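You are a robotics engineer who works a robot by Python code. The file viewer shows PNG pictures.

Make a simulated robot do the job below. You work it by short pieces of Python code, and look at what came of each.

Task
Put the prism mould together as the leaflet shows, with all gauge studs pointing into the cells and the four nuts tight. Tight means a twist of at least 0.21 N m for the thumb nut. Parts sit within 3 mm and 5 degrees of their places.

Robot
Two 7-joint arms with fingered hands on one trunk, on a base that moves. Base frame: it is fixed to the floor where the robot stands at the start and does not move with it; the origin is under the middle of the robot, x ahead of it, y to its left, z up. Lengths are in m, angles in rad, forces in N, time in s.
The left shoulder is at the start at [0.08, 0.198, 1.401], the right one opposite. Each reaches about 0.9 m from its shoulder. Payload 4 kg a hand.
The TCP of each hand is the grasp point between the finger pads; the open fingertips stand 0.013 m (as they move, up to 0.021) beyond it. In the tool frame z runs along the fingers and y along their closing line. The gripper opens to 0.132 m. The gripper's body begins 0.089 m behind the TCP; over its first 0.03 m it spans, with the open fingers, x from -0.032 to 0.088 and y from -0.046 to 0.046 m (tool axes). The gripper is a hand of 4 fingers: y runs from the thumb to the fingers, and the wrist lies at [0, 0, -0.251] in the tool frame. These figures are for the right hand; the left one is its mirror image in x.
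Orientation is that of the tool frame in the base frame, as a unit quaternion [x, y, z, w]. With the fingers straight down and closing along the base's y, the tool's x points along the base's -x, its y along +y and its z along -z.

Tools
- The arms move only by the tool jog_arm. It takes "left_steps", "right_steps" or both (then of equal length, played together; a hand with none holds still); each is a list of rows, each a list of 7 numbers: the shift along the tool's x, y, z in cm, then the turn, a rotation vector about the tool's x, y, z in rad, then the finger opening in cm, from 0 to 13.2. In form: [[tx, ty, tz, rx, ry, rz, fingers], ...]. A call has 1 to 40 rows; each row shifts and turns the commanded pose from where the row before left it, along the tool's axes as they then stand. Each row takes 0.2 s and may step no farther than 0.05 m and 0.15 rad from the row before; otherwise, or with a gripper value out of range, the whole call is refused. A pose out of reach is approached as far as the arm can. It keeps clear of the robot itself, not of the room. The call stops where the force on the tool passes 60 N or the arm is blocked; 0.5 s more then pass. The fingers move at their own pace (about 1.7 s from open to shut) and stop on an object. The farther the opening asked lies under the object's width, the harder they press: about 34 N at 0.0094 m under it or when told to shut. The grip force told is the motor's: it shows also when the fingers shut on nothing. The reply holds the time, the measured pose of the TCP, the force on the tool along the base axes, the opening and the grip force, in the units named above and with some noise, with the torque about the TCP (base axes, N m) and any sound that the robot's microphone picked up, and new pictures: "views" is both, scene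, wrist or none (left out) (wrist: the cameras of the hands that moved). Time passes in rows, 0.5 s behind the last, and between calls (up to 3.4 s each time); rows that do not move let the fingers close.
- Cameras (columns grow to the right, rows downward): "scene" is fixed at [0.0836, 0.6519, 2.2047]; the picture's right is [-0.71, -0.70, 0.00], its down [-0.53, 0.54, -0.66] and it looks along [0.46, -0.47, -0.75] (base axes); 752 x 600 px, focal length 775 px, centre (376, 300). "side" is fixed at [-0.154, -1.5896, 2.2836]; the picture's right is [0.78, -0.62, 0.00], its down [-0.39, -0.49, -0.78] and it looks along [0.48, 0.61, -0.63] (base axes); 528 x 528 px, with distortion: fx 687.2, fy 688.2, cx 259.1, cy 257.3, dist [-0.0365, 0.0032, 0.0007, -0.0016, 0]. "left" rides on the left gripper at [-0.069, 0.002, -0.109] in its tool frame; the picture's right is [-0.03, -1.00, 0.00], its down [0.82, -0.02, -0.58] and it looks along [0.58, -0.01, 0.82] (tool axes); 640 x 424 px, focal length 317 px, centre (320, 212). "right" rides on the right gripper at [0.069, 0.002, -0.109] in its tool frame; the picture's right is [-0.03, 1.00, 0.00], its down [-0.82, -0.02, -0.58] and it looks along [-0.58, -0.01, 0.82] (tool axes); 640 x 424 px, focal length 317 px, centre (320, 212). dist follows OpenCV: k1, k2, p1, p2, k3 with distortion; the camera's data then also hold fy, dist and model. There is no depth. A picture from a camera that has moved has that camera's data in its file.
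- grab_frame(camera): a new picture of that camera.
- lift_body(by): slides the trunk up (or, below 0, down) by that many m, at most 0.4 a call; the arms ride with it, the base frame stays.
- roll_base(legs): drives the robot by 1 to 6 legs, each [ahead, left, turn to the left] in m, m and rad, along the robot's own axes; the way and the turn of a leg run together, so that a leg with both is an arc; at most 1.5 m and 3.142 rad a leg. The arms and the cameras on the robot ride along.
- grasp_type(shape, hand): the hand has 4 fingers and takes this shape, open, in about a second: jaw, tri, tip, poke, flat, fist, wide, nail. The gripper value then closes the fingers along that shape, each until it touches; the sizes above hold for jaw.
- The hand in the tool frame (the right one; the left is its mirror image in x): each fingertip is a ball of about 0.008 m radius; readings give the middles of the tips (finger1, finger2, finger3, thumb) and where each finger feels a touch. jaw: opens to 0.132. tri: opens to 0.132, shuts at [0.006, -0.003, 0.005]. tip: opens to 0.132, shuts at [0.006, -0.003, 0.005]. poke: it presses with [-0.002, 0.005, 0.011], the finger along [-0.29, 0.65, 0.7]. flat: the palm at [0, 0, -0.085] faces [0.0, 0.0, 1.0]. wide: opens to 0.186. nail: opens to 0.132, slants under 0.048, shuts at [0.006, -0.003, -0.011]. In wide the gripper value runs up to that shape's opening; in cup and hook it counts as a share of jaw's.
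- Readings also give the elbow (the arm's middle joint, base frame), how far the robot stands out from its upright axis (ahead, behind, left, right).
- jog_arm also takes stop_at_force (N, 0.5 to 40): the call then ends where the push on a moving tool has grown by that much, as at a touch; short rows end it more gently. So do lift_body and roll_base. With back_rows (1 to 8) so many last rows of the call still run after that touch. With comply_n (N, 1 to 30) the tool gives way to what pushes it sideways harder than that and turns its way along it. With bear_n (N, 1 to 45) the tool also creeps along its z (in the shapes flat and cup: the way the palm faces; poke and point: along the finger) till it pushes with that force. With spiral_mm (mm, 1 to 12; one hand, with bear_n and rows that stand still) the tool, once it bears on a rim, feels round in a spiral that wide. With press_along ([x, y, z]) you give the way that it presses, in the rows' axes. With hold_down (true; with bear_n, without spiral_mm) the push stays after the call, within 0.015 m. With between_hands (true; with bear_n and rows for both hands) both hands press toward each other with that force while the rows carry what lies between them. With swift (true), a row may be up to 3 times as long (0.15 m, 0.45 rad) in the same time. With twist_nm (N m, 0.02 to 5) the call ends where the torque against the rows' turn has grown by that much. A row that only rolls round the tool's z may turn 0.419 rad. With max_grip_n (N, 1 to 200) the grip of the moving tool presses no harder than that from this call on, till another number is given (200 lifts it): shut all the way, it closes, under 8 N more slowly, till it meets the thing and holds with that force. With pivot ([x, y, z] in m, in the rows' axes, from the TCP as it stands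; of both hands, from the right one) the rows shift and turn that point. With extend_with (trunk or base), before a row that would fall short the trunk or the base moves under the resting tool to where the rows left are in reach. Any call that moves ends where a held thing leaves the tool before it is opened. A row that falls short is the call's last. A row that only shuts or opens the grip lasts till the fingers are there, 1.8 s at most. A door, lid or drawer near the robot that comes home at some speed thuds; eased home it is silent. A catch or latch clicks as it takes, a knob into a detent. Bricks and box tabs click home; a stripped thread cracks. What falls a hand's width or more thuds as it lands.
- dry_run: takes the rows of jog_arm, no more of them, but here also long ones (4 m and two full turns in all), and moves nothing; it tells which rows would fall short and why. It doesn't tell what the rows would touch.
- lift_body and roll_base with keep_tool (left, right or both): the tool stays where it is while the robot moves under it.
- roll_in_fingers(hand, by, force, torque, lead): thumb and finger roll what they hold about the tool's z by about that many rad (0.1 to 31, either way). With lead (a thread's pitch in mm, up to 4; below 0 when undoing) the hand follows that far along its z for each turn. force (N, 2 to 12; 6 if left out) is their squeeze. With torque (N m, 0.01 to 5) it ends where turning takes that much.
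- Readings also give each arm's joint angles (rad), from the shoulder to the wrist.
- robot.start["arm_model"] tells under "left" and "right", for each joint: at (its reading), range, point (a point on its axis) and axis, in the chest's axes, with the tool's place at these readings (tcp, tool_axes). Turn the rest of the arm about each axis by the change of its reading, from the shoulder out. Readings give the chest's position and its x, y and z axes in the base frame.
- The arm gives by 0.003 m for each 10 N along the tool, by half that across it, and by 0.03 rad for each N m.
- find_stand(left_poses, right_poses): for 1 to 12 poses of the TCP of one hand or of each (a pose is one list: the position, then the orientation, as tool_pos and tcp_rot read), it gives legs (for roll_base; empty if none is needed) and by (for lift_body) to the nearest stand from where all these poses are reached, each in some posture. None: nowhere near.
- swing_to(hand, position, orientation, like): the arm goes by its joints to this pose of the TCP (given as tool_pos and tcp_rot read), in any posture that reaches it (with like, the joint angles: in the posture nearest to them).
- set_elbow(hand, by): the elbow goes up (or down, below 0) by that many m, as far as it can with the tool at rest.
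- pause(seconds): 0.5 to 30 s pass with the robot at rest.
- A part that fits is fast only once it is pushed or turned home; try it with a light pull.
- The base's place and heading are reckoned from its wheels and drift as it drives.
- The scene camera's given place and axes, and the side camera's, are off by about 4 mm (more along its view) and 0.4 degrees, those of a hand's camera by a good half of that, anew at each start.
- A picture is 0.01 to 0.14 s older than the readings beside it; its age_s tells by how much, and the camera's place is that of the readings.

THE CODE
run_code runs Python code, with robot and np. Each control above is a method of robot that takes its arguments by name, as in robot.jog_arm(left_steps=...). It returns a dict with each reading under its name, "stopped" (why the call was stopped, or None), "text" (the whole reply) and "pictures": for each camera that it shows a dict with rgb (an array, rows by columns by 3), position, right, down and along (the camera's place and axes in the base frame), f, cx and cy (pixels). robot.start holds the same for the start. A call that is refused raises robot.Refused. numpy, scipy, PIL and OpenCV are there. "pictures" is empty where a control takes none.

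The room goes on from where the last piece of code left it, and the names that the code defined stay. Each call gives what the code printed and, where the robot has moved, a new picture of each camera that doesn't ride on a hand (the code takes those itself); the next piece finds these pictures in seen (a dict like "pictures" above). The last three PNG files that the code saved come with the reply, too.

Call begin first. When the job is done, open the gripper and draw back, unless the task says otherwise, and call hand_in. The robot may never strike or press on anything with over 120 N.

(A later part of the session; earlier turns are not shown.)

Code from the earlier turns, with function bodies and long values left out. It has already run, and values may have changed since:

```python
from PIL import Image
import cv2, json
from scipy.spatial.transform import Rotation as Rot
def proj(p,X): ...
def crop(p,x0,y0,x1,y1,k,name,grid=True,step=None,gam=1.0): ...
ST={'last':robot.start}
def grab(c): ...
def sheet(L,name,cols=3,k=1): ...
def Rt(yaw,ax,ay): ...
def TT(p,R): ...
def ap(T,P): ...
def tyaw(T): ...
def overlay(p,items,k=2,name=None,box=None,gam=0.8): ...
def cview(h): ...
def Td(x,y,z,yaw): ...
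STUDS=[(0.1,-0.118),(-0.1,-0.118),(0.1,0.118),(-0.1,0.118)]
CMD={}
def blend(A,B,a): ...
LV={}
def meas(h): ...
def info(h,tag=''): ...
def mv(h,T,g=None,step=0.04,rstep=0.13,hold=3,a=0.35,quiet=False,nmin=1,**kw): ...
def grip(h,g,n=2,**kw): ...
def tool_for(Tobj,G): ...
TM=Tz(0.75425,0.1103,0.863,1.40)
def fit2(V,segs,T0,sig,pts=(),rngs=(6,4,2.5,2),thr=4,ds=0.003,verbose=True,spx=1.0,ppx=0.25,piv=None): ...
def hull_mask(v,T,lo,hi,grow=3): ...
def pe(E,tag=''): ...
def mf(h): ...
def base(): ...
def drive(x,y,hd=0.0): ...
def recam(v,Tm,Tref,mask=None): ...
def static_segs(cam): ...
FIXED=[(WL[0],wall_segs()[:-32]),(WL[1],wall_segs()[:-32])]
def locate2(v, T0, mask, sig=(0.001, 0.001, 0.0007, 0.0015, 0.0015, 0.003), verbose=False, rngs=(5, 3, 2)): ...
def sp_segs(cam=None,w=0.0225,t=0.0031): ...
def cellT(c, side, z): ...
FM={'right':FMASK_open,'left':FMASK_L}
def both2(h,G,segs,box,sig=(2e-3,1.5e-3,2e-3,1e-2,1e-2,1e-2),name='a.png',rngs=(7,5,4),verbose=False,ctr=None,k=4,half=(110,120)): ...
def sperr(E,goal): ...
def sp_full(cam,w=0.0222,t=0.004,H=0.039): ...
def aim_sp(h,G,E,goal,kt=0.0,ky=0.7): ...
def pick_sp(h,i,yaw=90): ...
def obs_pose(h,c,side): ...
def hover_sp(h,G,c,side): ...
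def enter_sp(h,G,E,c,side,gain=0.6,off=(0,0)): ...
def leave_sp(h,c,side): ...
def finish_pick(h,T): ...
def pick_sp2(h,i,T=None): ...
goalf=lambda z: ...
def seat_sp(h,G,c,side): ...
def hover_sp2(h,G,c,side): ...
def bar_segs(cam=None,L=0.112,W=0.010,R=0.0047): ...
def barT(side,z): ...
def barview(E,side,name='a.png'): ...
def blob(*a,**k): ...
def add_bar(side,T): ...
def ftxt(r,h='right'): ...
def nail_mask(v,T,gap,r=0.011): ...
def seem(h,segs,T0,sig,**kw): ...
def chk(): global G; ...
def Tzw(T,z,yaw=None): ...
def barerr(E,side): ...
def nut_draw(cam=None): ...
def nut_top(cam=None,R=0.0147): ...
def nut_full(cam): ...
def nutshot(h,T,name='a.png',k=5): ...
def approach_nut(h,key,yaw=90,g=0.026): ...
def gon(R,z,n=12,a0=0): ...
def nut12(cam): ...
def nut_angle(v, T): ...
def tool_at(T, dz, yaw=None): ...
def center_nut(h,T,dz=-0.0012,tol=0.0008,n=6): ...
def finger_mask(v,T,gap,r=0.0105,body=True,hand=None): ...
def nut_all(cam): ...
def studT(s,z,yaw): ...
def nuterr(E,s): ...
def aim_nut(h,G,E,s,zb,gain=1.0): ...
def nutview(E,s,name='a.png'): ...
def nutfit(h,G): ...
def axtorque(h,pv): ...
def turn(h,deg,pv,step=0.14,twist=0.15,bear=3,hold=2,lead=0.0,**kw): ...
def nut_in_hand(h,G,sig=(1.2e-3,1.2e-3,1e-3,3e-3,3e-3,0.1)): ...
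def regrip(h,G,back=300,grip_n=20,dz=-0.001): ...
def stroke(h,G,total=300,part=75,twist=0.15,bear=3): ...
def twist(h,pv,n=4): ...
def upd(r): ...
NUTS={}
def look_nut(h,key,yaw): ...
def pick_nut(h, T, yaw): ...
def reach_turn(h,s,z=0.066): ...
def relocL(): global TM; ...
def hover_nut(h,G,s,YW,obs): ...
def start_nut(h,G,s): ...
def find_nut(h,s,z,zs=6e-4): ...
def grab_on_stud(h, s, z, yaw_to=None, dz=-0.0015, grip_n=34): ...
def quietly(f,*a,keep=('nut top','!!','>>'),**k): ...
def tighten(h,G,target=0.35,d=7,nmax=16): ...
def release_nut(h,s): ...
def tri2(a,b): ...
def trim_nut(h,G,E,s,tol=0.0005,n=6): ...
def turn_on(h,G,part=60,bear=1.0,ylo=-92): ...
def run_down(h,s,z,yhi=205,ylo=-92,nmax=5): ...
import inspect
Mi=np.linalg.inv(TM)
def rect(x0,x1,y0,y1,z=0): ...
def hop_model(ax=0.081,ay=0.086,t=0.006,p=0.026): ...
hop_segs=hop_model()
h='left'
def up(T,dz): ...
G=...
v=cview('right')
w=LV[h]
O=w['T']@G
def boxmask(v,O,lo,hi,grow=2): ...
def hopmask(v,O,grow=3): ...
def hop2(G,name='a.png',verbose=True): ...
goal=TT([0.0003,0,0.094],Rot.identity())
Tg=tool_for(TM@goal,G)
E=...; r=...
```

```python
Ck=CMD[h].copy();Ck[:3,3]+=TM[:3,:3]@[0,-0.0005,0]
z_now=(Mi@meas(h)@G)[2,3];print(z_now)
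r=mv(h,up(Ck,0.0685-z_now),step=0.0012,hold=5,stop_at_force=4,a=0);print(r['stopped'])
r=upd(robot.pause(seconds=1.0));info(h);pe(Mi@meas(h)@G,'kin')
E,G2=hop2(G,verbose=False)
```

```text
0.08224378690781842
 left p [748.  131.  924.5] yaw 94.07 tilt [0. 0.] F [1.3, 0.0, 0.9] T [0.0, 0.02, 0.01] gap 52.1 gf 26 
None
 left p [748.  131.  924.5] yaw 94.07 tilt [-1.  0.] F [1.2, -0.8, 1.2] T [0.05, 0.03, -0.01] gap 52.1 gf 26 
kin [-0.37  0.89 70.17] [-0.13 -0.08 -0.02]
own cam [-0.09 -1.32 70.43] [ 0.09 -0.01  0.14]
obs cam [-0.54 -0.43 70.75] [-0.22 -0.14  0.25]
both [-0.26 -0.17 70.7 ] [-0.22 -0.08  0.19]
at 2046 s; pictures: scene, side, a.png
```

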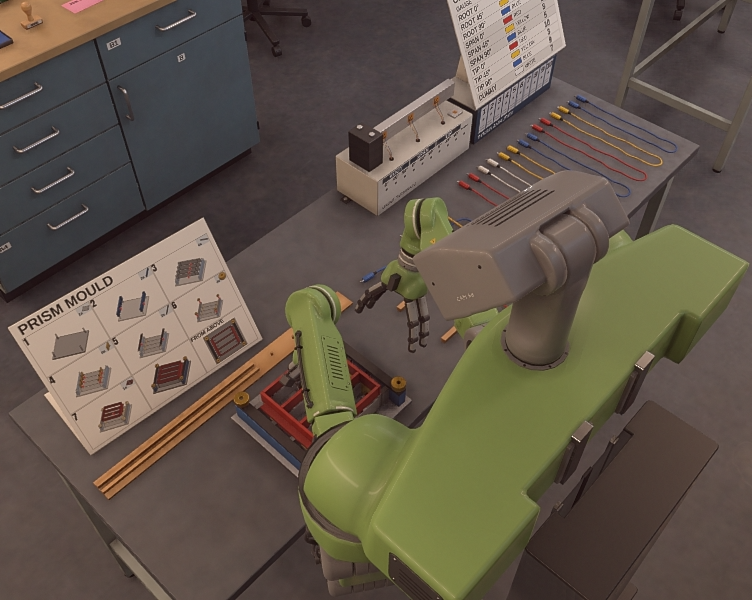

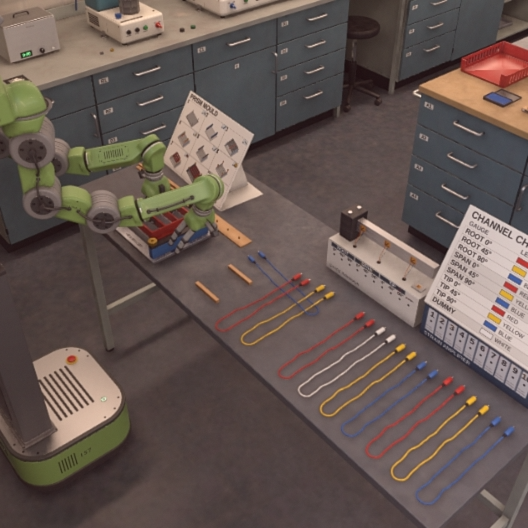

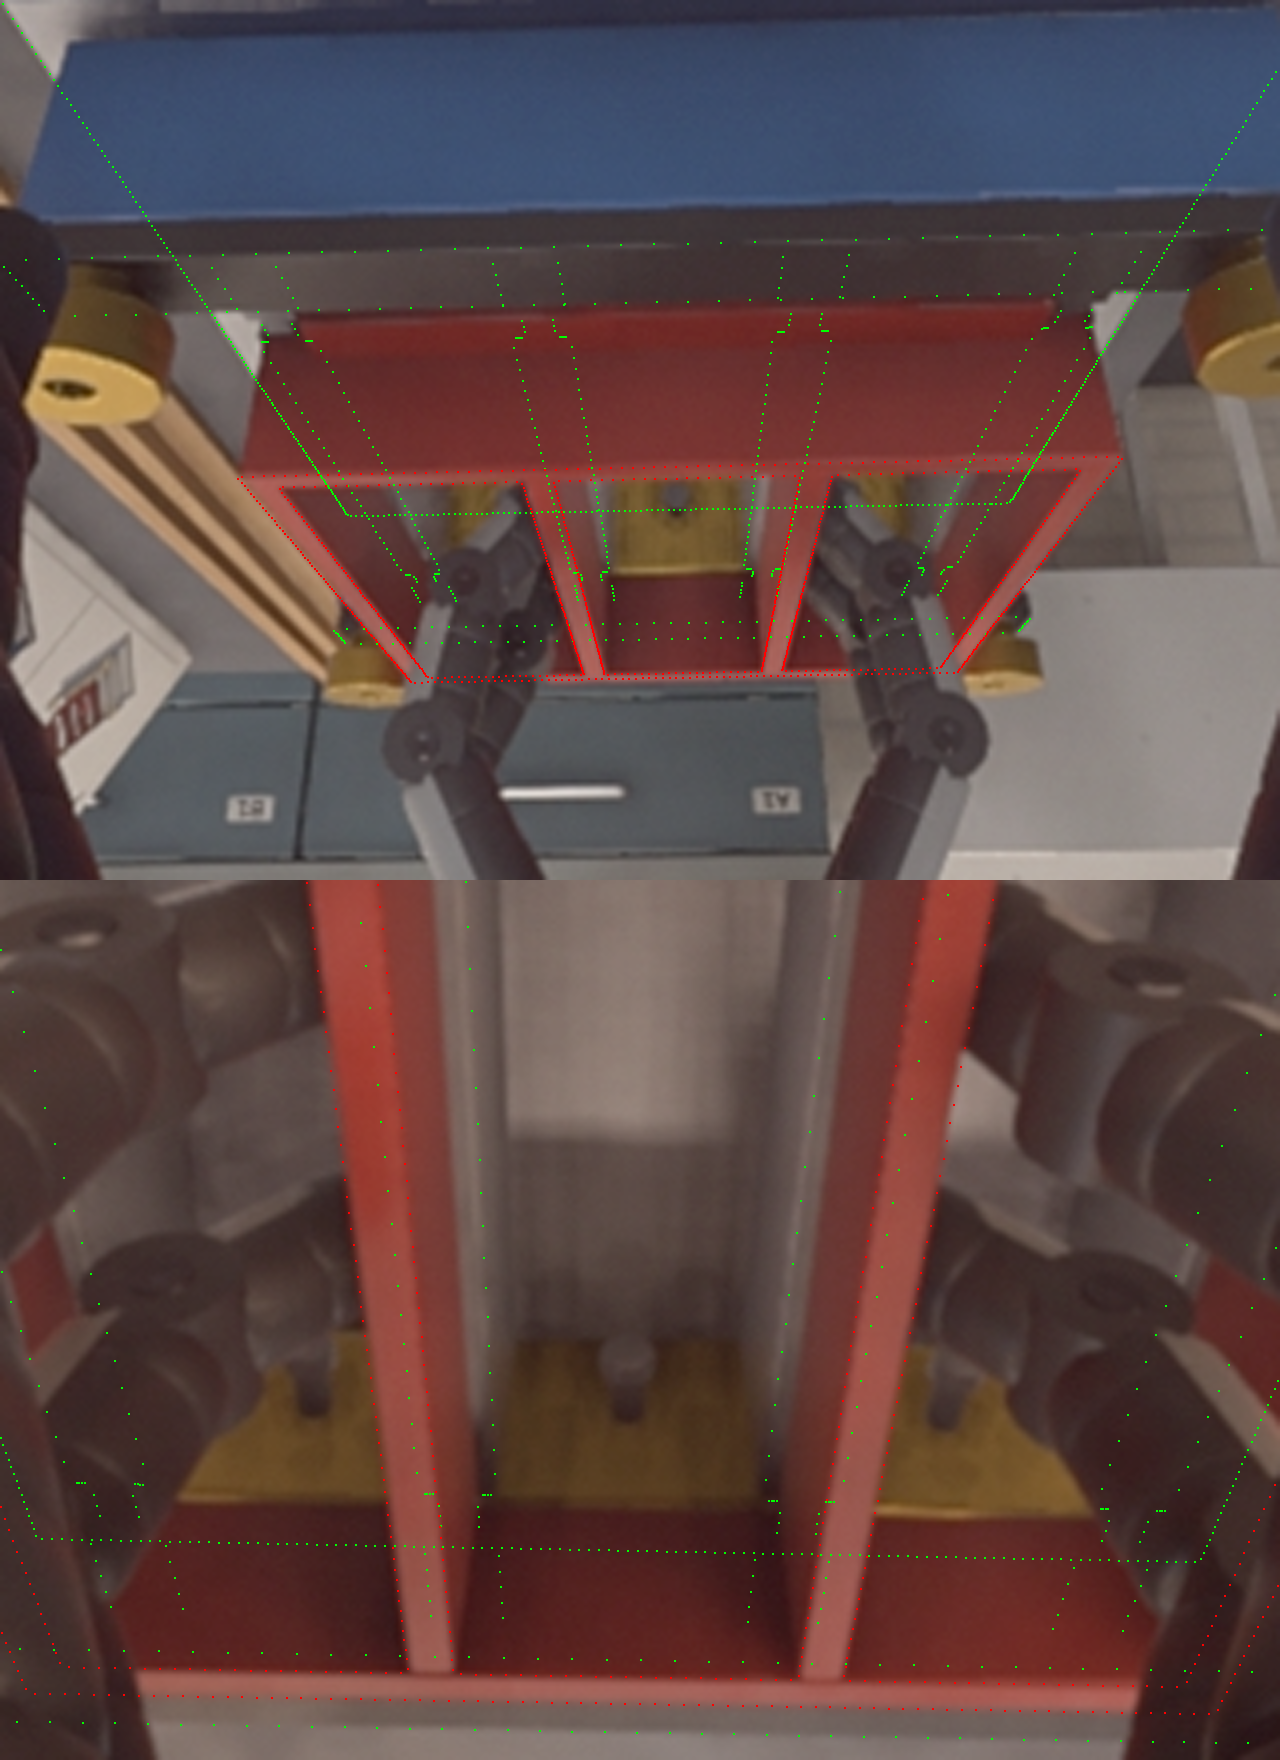

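```python
CMD[h]=blend(CMD[h],meas(h),0.5)
r=grip(h,0.074,n=4);print(ftxt(r,h))
r=mv(h,up(CMD[h],0.04),step=0.006,hold=4,stop_at_force=4,a=0);print(r['stopped'])
HM=TT([0,0,0.0705],Rot.identity())
T,E=seem(h,hop_segs,TM@HM,(3e-3,3e-3,3e-3,1e-2,1e-2,2e-2),rngs=(6,4,3));pe(Mi@T)
if not r['stopped']:
    mv(h,up(CMD[h],0.07),hold=3)
    mv(h,TM@Td(0.0,0.10,0.175,90),g=0.132,hold=4)
sheet([LV['left'],cview('right')],'a.png',cols=2,k=1.5)
```

```text
grip left p [747.8 131.5 924.2] yaw 94.04 tilt [-0.  0.] F [1.1, 0.2, 0.9] T [0.04, 0.01, -0.05] gap 73.6 gf 0 
['left_finger_gap: 0.0736', 'left_finger_force: 0.1', 'left_fingertips: [[-0.0183, 0.0456, 0.0057], [0.0178, 0.0445, 0.005], [0.0176, -0.0453, 0.005], [-0.0187, -0.0451, 0.0056]]']
None
 left p [747.5 131.4 963.1] yaw 94.09 tilt [0. 0.] F [-0.7, 0.2, 0.7] T [-0.03, 0.0, -0.03] gap 73.6 gf 0 
None
  in tool [-0.24  0.45 29.23] yaw 89.98
 [-0.46  1.14 70.25] [ 0.2  -0.01  0.03]
 left p [ 749.3  130.9 1034.8] yaw 94.09 tilt [ 0. -0.] F [-0.2, -0.1, -0.4] T [0.0, 0.01, -0.01] gap 73.6 gf 0 
 left p [ 739.9  230.9 1040.6] yaw 94.12 tilt [1. 0.] F [0.0, -0.3, 0.8] T [-0.01, -0.03, -0.02] gap 131.8 gf 0
at 2053 s; pictures: scene, side, a.png
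```

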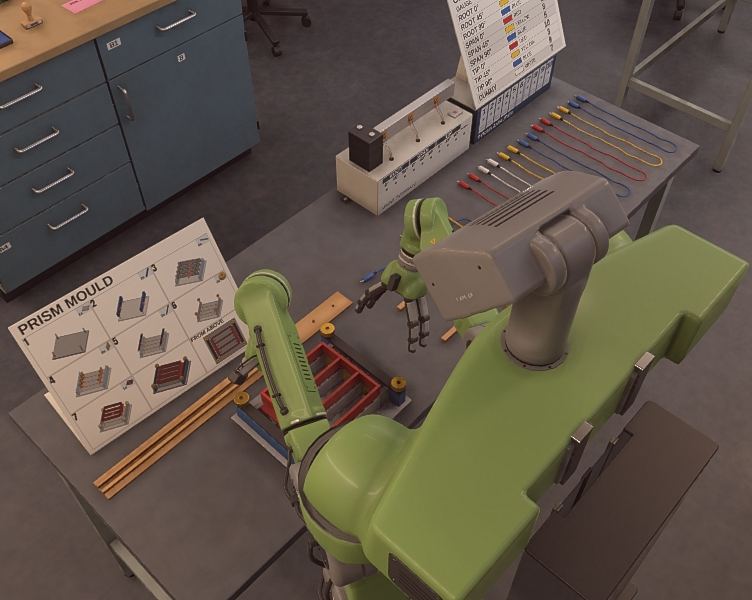

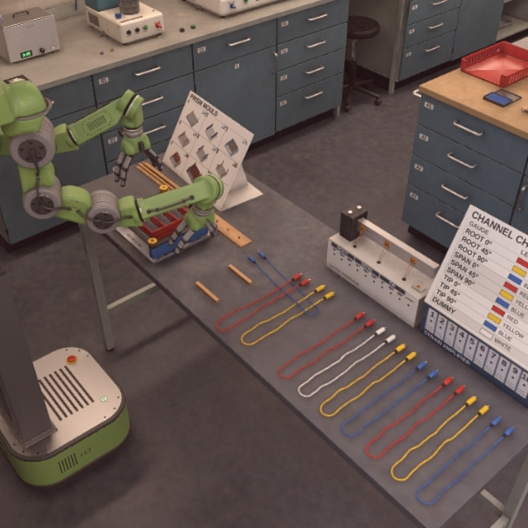

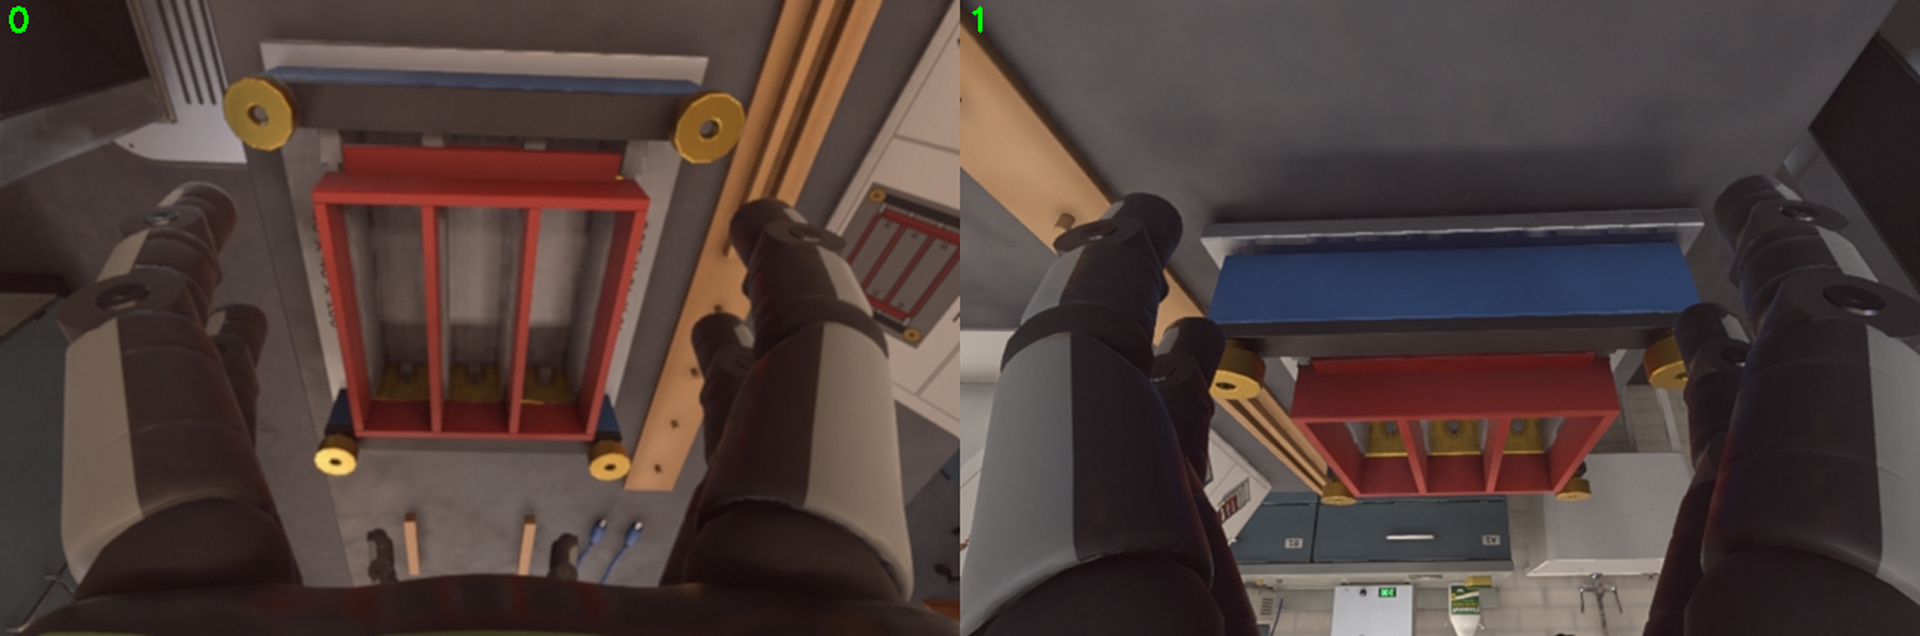

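```python
FV=[dict(LV['left'],mask=FM['left'])]
mv('right',TM@TT([0.0,-0.23,0.16],Rt(90,10,0)),quiet=True)
mv('left',TM@Td(-0.06,0.05,0.175,135),quiet=True)
mv('left',TM@Td(-0.05,0.0,0.175,180),hold=4,quiet=True);FV.append(dict(LV['left'],mask=FM['left']))
mv('left',TM@TT([0.13,0.10,0.15],Rt(180,0,22)),hold=4,quiet=True);LF=dict(LV['left'])
mv('left',TM@Td(-0.03,0.30,0.17,150),quiet=True)
mv('right',TM@Td(0.0,-0.10,0.175,90),hold=4,quiet=True);FV.append(dict(LV['right'],mask=FM['right']))
W=[]
for v in FV:
    Tm=locate2(v,TM,v['mask']|hopmask(v,TM@HM),sig=(2e-3,2e-3,1e-3,2e-3,2e-3,4e-3),verbose=True);w=recam(v,Tm,TM,v['mask']);W.append(w)
    pe(Mi@fit2([w],hop_segs,TM@HM,(3e-3,3e-3,3e-3,1e-2,1e-2,2e-2),rngs=(4,3,2),verbose=False),'hopper')
Hf=fit2(W,hop_segs,TM@HM,(3e-3,3e-3,3e-3,1e-2,1e-2,2e-2),rngs=(4,3,2));pe(Mi@Hf,'hopper all')
sheet([crop(w,130,0,510,340,2.5,None,grid=False,gam=0.7)[::-1,::-1] for w in W]+[crop(LF,130,40,510,380,2.5,None,grid=False,gam=0.8)[::-1,::-1]],'a.png',cols=2)
```

```text
fit: n 273 pts 0 inl 233 med 0.15 dx mm [ 0.6   3.47 -0.47] deg [-0.05 -0.02 -0.14] sd [0.56 0.32 0.3  0.07 0.09 0.05]
hopper [-0.32 -1.11 71.27] [ 0.03 -0.04  0.25]
  fit: n 139 pts 0 inl 102 med 0.20 dx mm [0.85 2.04 0.66] deg [ 0.03 -0.   -0.23] sd [0.43 0.58 0.26 0.1  0.09 0.08]
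hopper [-1.43 -0.46 70.77] [ 0.01 -0.28  0.41]
  fit: n 300 pts 0 inl 244 med 0.19 dx mm [-1.17  0.59 -1.77] deg [0.09 0.11 0.08] sd [0.49 0.29 0.29 0.07 0.08 0.05]
hopper [-0.36  0.45 71.42] [-0.3  -0.08  0.16]
  fit: n 1877 pts 0 inl 1232 med 0.42 dx mm [-0.57 -0.35  0.87] deg [-0.03 -0.41  0.2 ] sd [0.04 0.07 0.07 0.06 0.08 0.03]
hopper all [-0.57 -0.35 71.37] [-0.03 -0.41  0.2 ]
at 2066 s; pictures: scene, side, a.png
```

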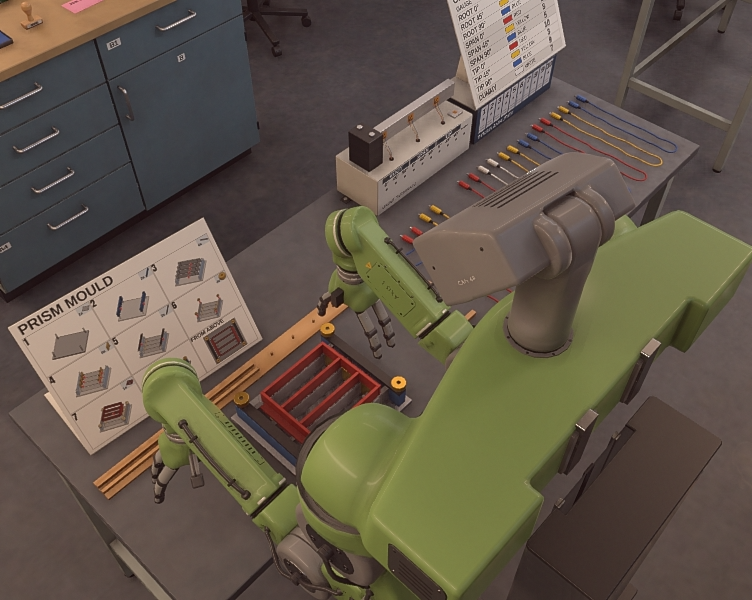

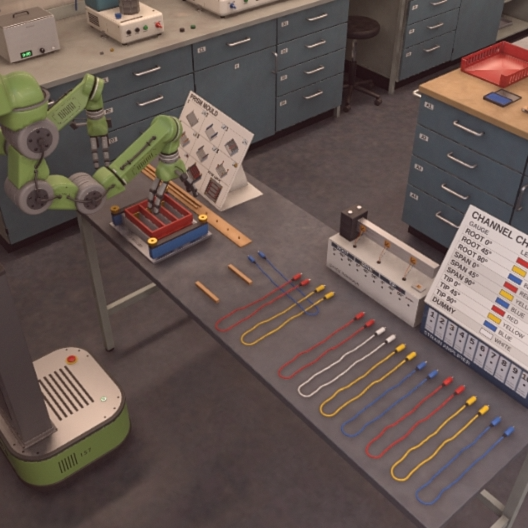

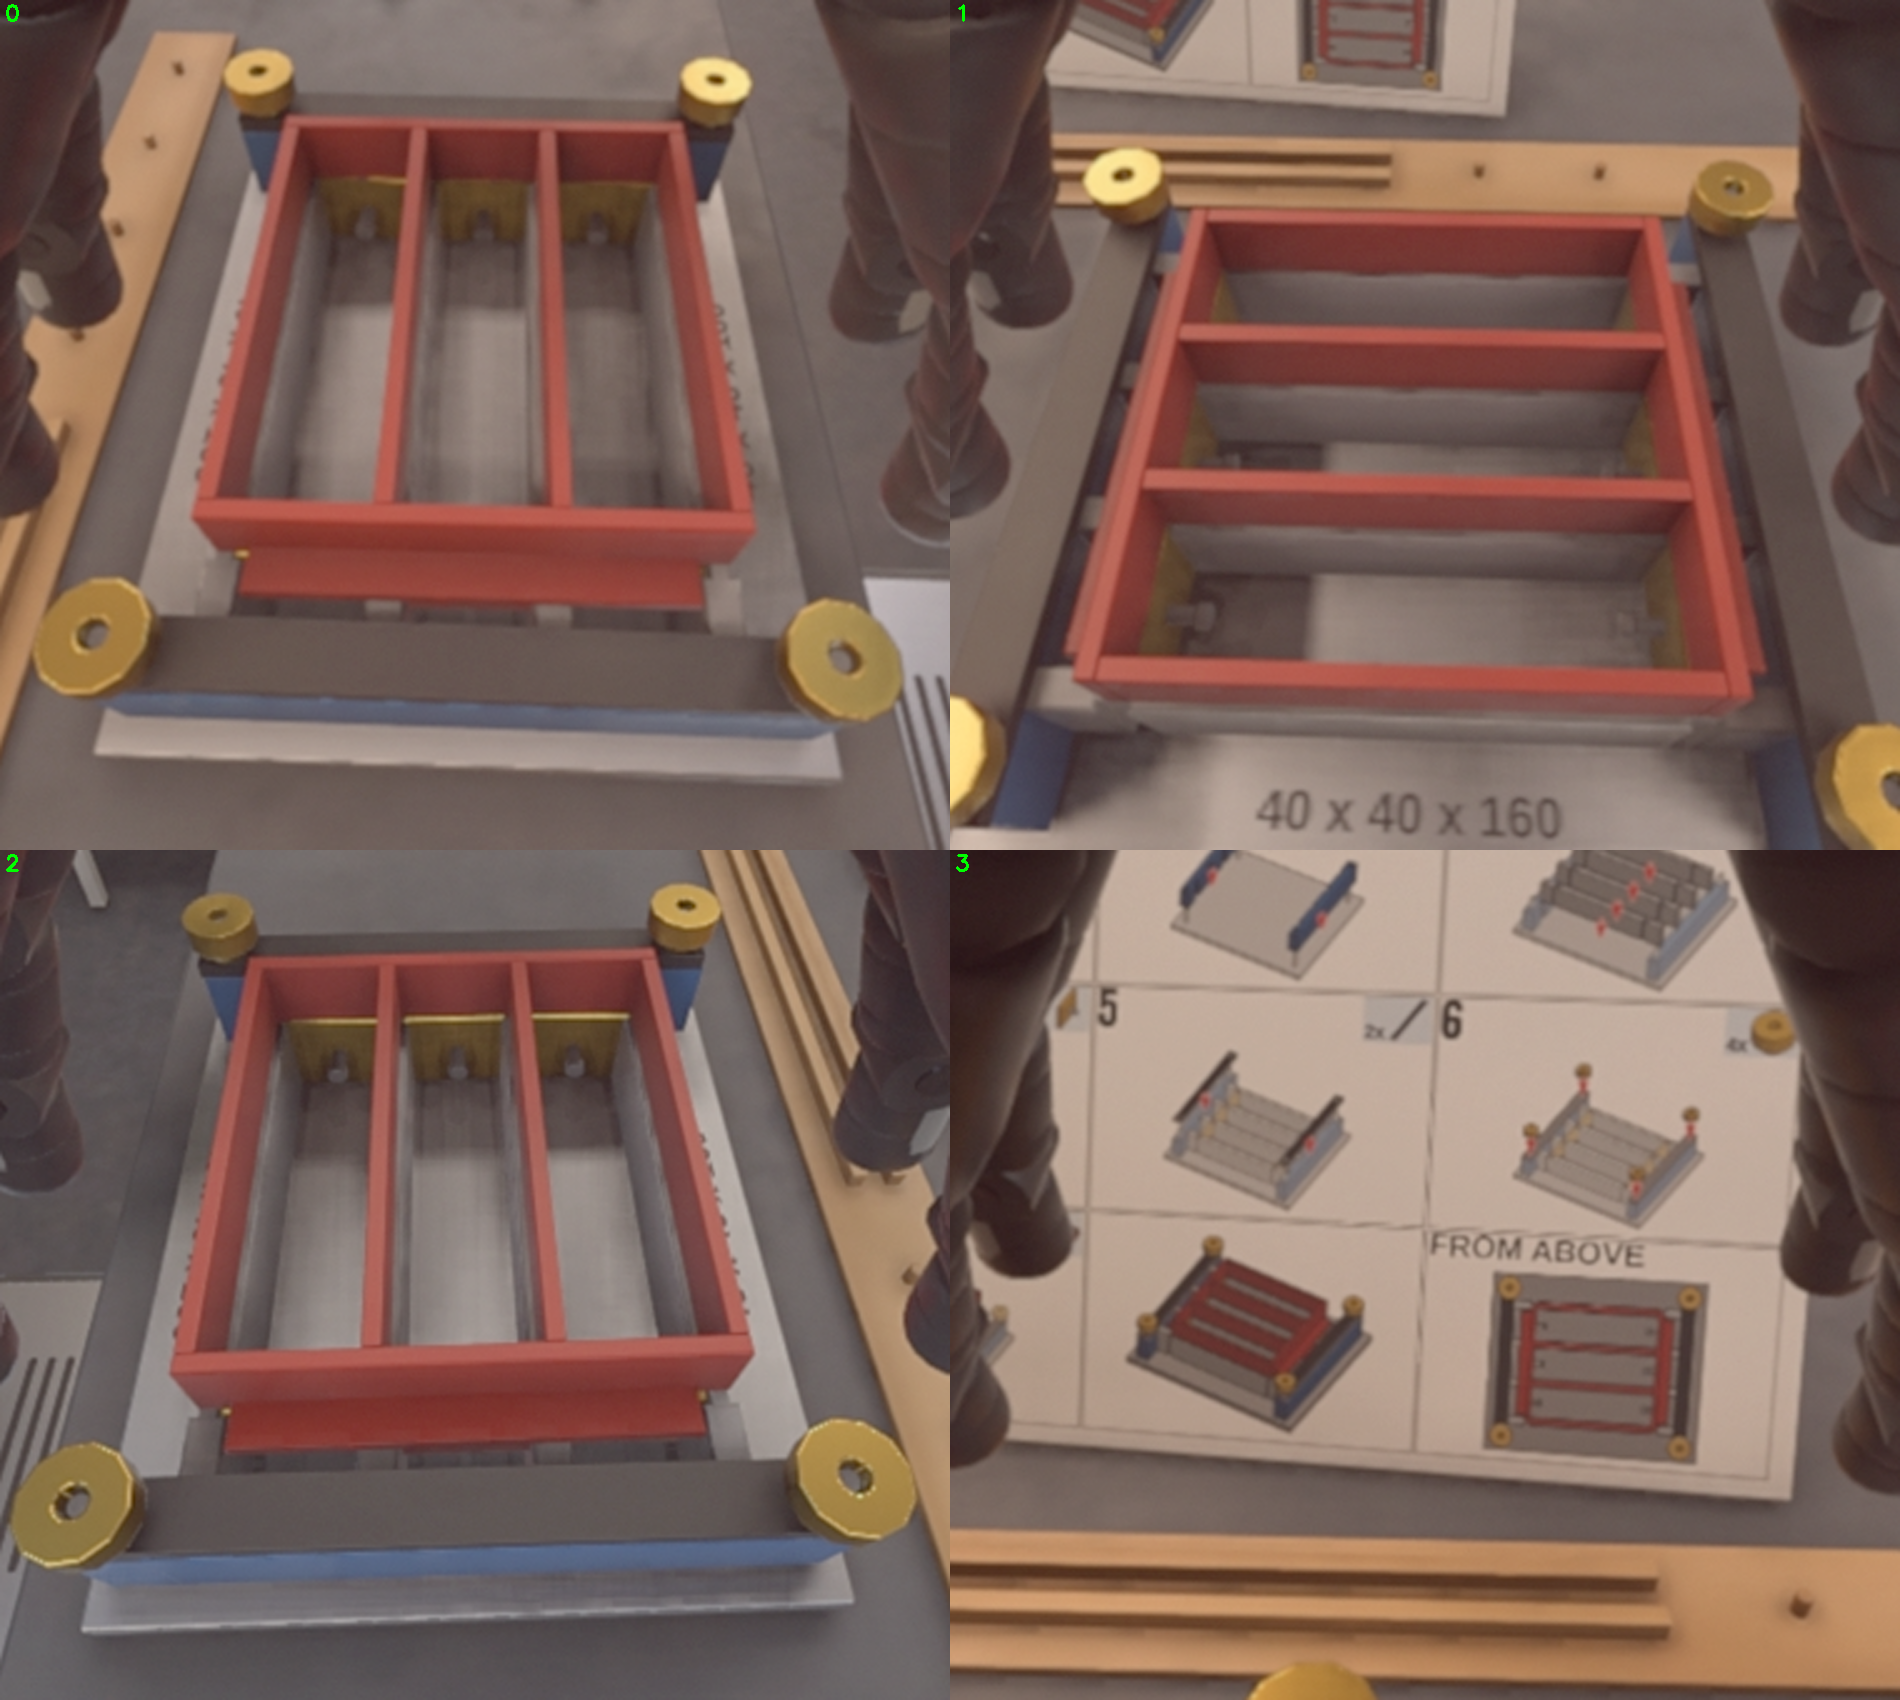

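```python
h='right';ims=[]
for s in STUDS:
    yaw=90 if s[1]<0 else 100
    y0=s[1]+(0.012 if s[1]<0 else 0.012)
    mv(h,TM@Td(CMD[h][0,3]*0+(Mi@CMD[h])[0,3],(Mi@CMD[h])[1,3],0.14,yaw),g=0.06,quiet=True,hold=0)
    mv(h,TM@Td(s[0],y0,0.14,yaw),quiet=True,hold=0)
    mv(h,TM@Td(s[0],y0,0.108,yaw),quiet=True,hold=5,step=0.012)
    T=find_nut(h,s,0.0662,8e-4);E=Mi@T
    print(s,'angle change deg %.1f'%((tyaw(E)-tyaw(NUTS[s])+15)%30-15),'z %.1f'%(E[2,3]*1000))
    ims.append(nutshot(h,T,None,k=4))
mv(h,up(CMD[h],0.06),quiet=True)
sheet(ims,'a.png',cols=2)
```

```text
in tool [ 9.02  0.8  43.62] yaw -0.00
  flats at -9.5 deg, amp 0.20 mm, R 14.62, n 143
  in tool [ 8.96  0.82 43.74] yaw -9.52
  nut [  98.68 -116.01   66.4 ] [ 0.   -0.   80.66]
(0.1, -0.118) angle change deg -0.0 z 66.4
  in tool [ 8.08  2.16 43.26] yaw -0.00
  flats at 7.0 deg, amp 0.18 mm, R 14.58, n 144
  in tool [ 7.95  2.15 43.58] yaw 7.18
  nut [-102.01 -115.63   66.1 ] [ 0.   -0.   96.94]
(-0.1, -0.118) angle change deg 0.4 z 66.1
  in tool [ 8.33  0.79 44.5 ] yaw -0.00
  flats at -7.1 deg, amp 0.17 mm, R 14.64, n 144
  in tool [ 8.32  0.73 44.49] yaw -7.03
  nut [ 99.56 120.76  66.57] [ 0.   -0.   92.69]
(0.1, 0.118) angle change deg 0.0 z 66.6
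  in tool [ 9.42  1.39 42.55] yaw -0.00
  flats at 12.5 deg, amp 0.19 mm, R 14.59, n 144
  in tool [ 9.33  1.43 42.8 ] yaw 12.35
  nut [-100.92  120.54   65.95] [  0.     0.   112.65]
(-0.1, 0.118) angle change deg 0.2 z 66.0
at 2085 s; pictures: scene, side, a.png
```

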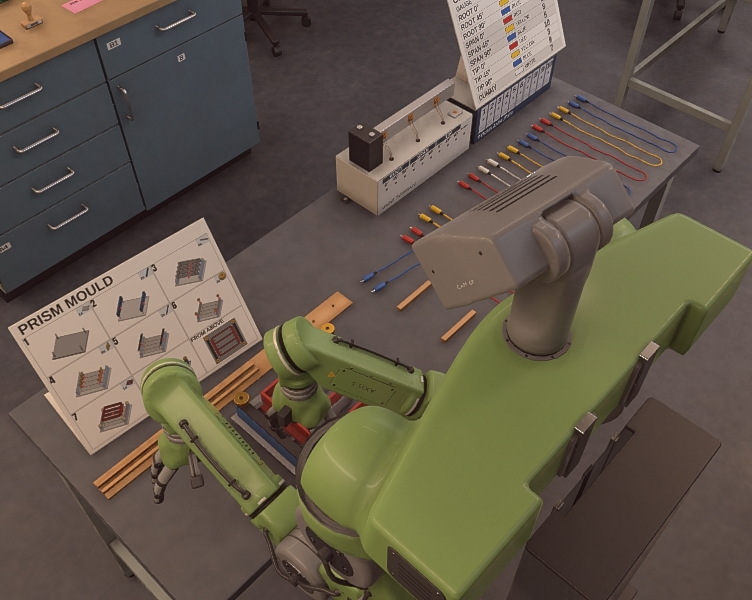

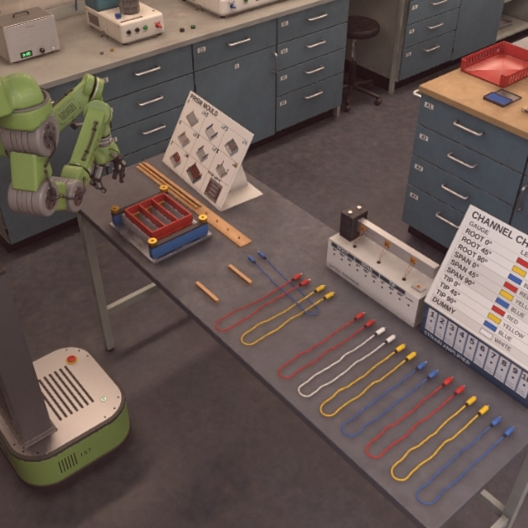

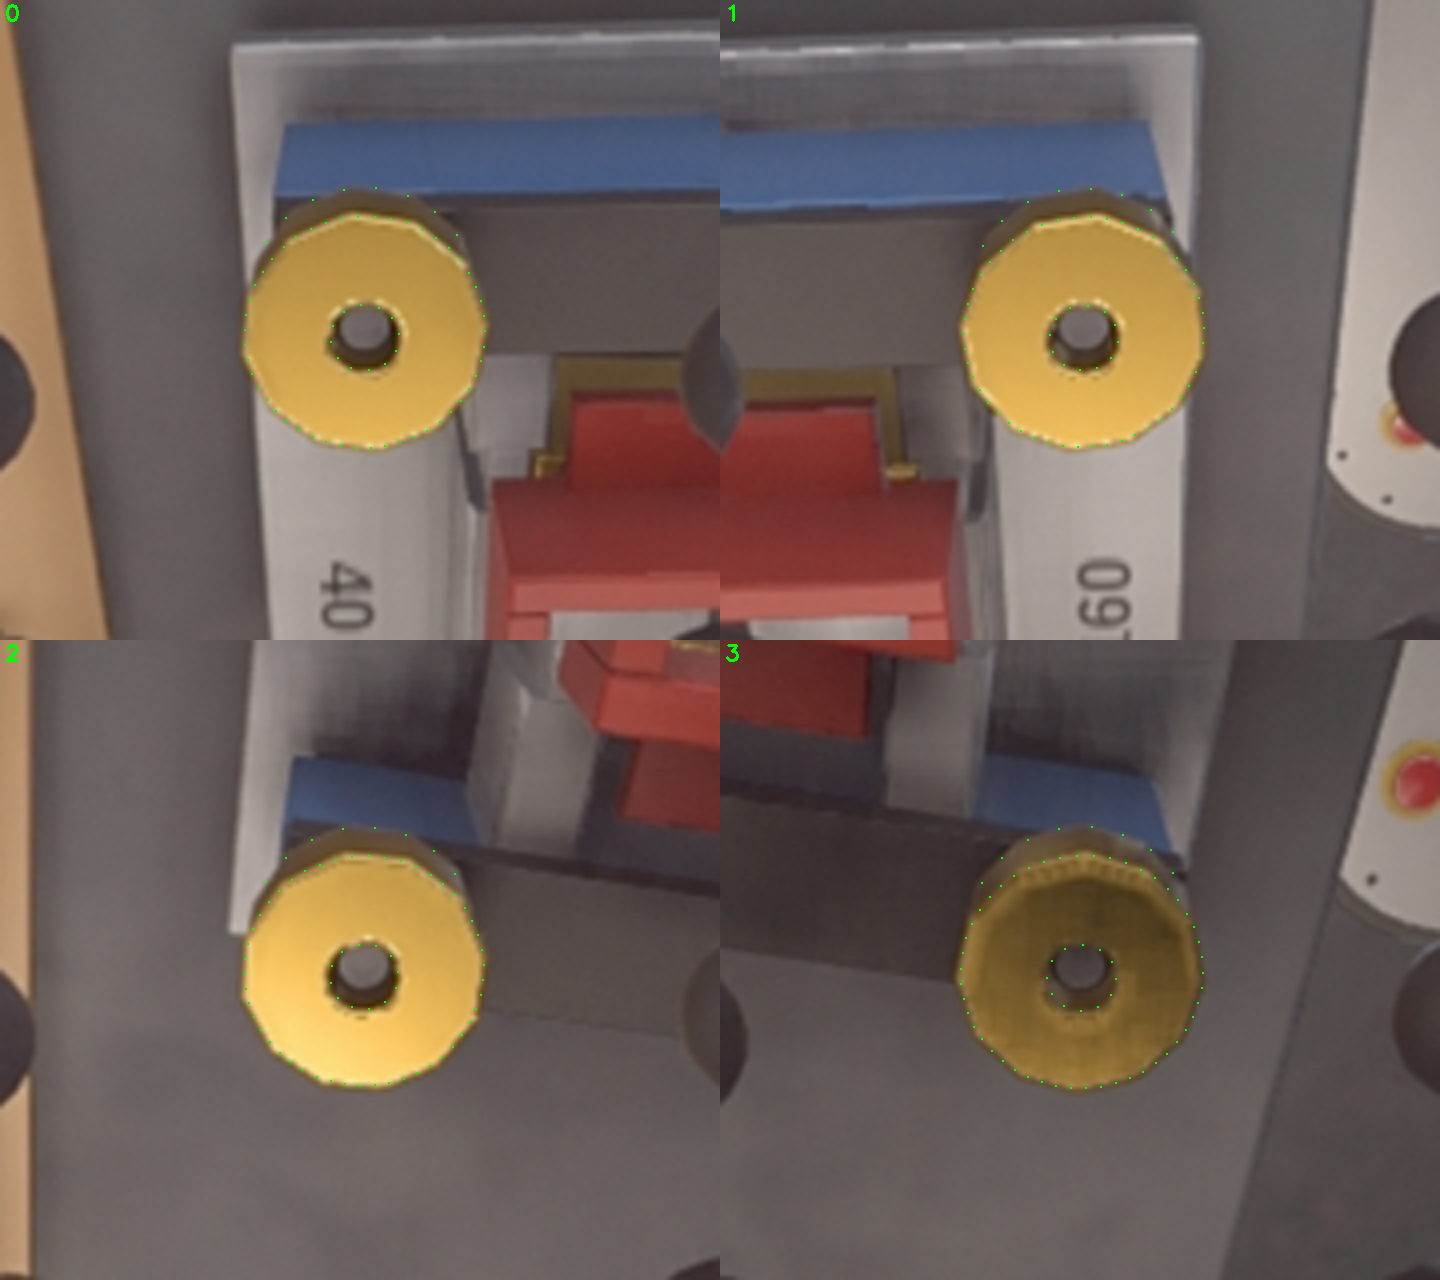

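```python
mv('right',TM@Td(-0.07,-0.2,0.175,60),g=0.132)
mv('left',TM@Td(-0.07,0.32,0.175,130),g=0.132)
b=base();drive(b[0]-0.28*np.cos(b[2]),b[1]-0.28*np.sin(b[2]),b[2])
p=grab('scene');crop(p,80,200,520,540,3,'a.png',grid=False,gam=0.8);
```

```text
right p [ 690.4  -74.8 1038. ] yaw 63.88 tilt [ 1. -3.] F [0.9, 0.2, -0.6] T [-0.03, 0.02, -0.01] gap 131.1 gf 0 
 left p [ 654.3  445.4 1038.7] yaw 134.32 tilt [ 2. -0.] F [-0.6, 0.3, 0.3] T [-0.01, 0.01, -0.01] gap 131.8 gf 0 
drive [-0.0359  0.1777  0.062 ] None []
 right p [ 396.2  -93.7 1037.3] yaw 63.76 tilt [ 0. -3.] F [0.2, -0.4, 0.2] T [0.03, 0.0, 0.01] gap 131.1 gf 0 
 left p [ 360.9  425.7 1038.7] yaw 133.78 tilt [ 3. -2.] F [-0.2, -0.1, -0.5] T [0.0, -0.02, 0.01] gap 131.8 gf 0
at 2095 s; pictures: scene, side, a.png
```

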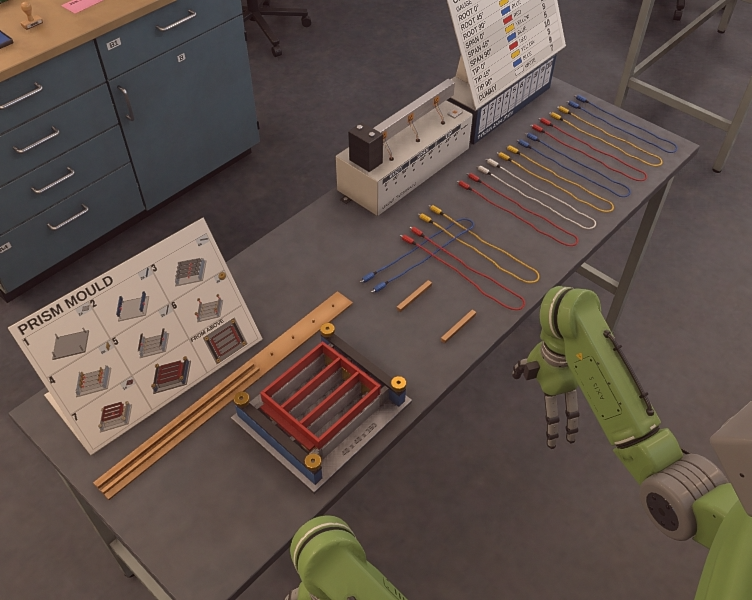

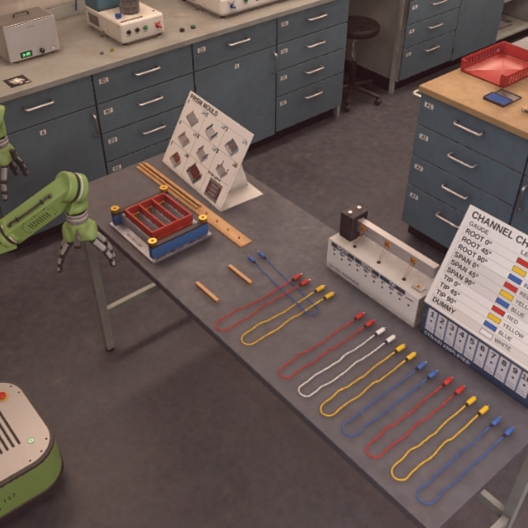

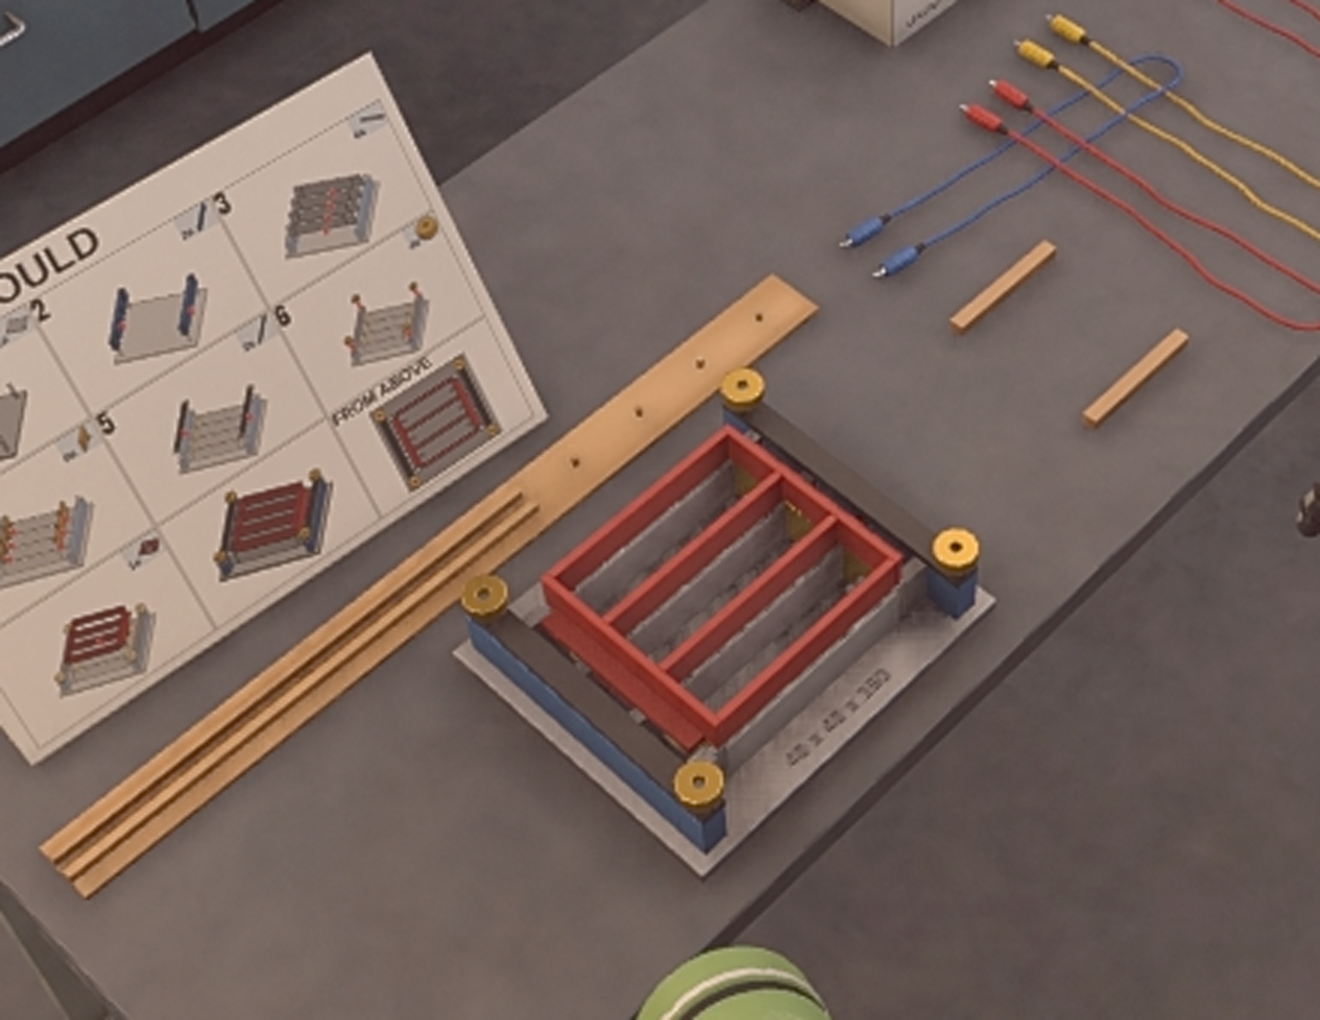

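Request:
hand_in()

```text
Handed in.
```

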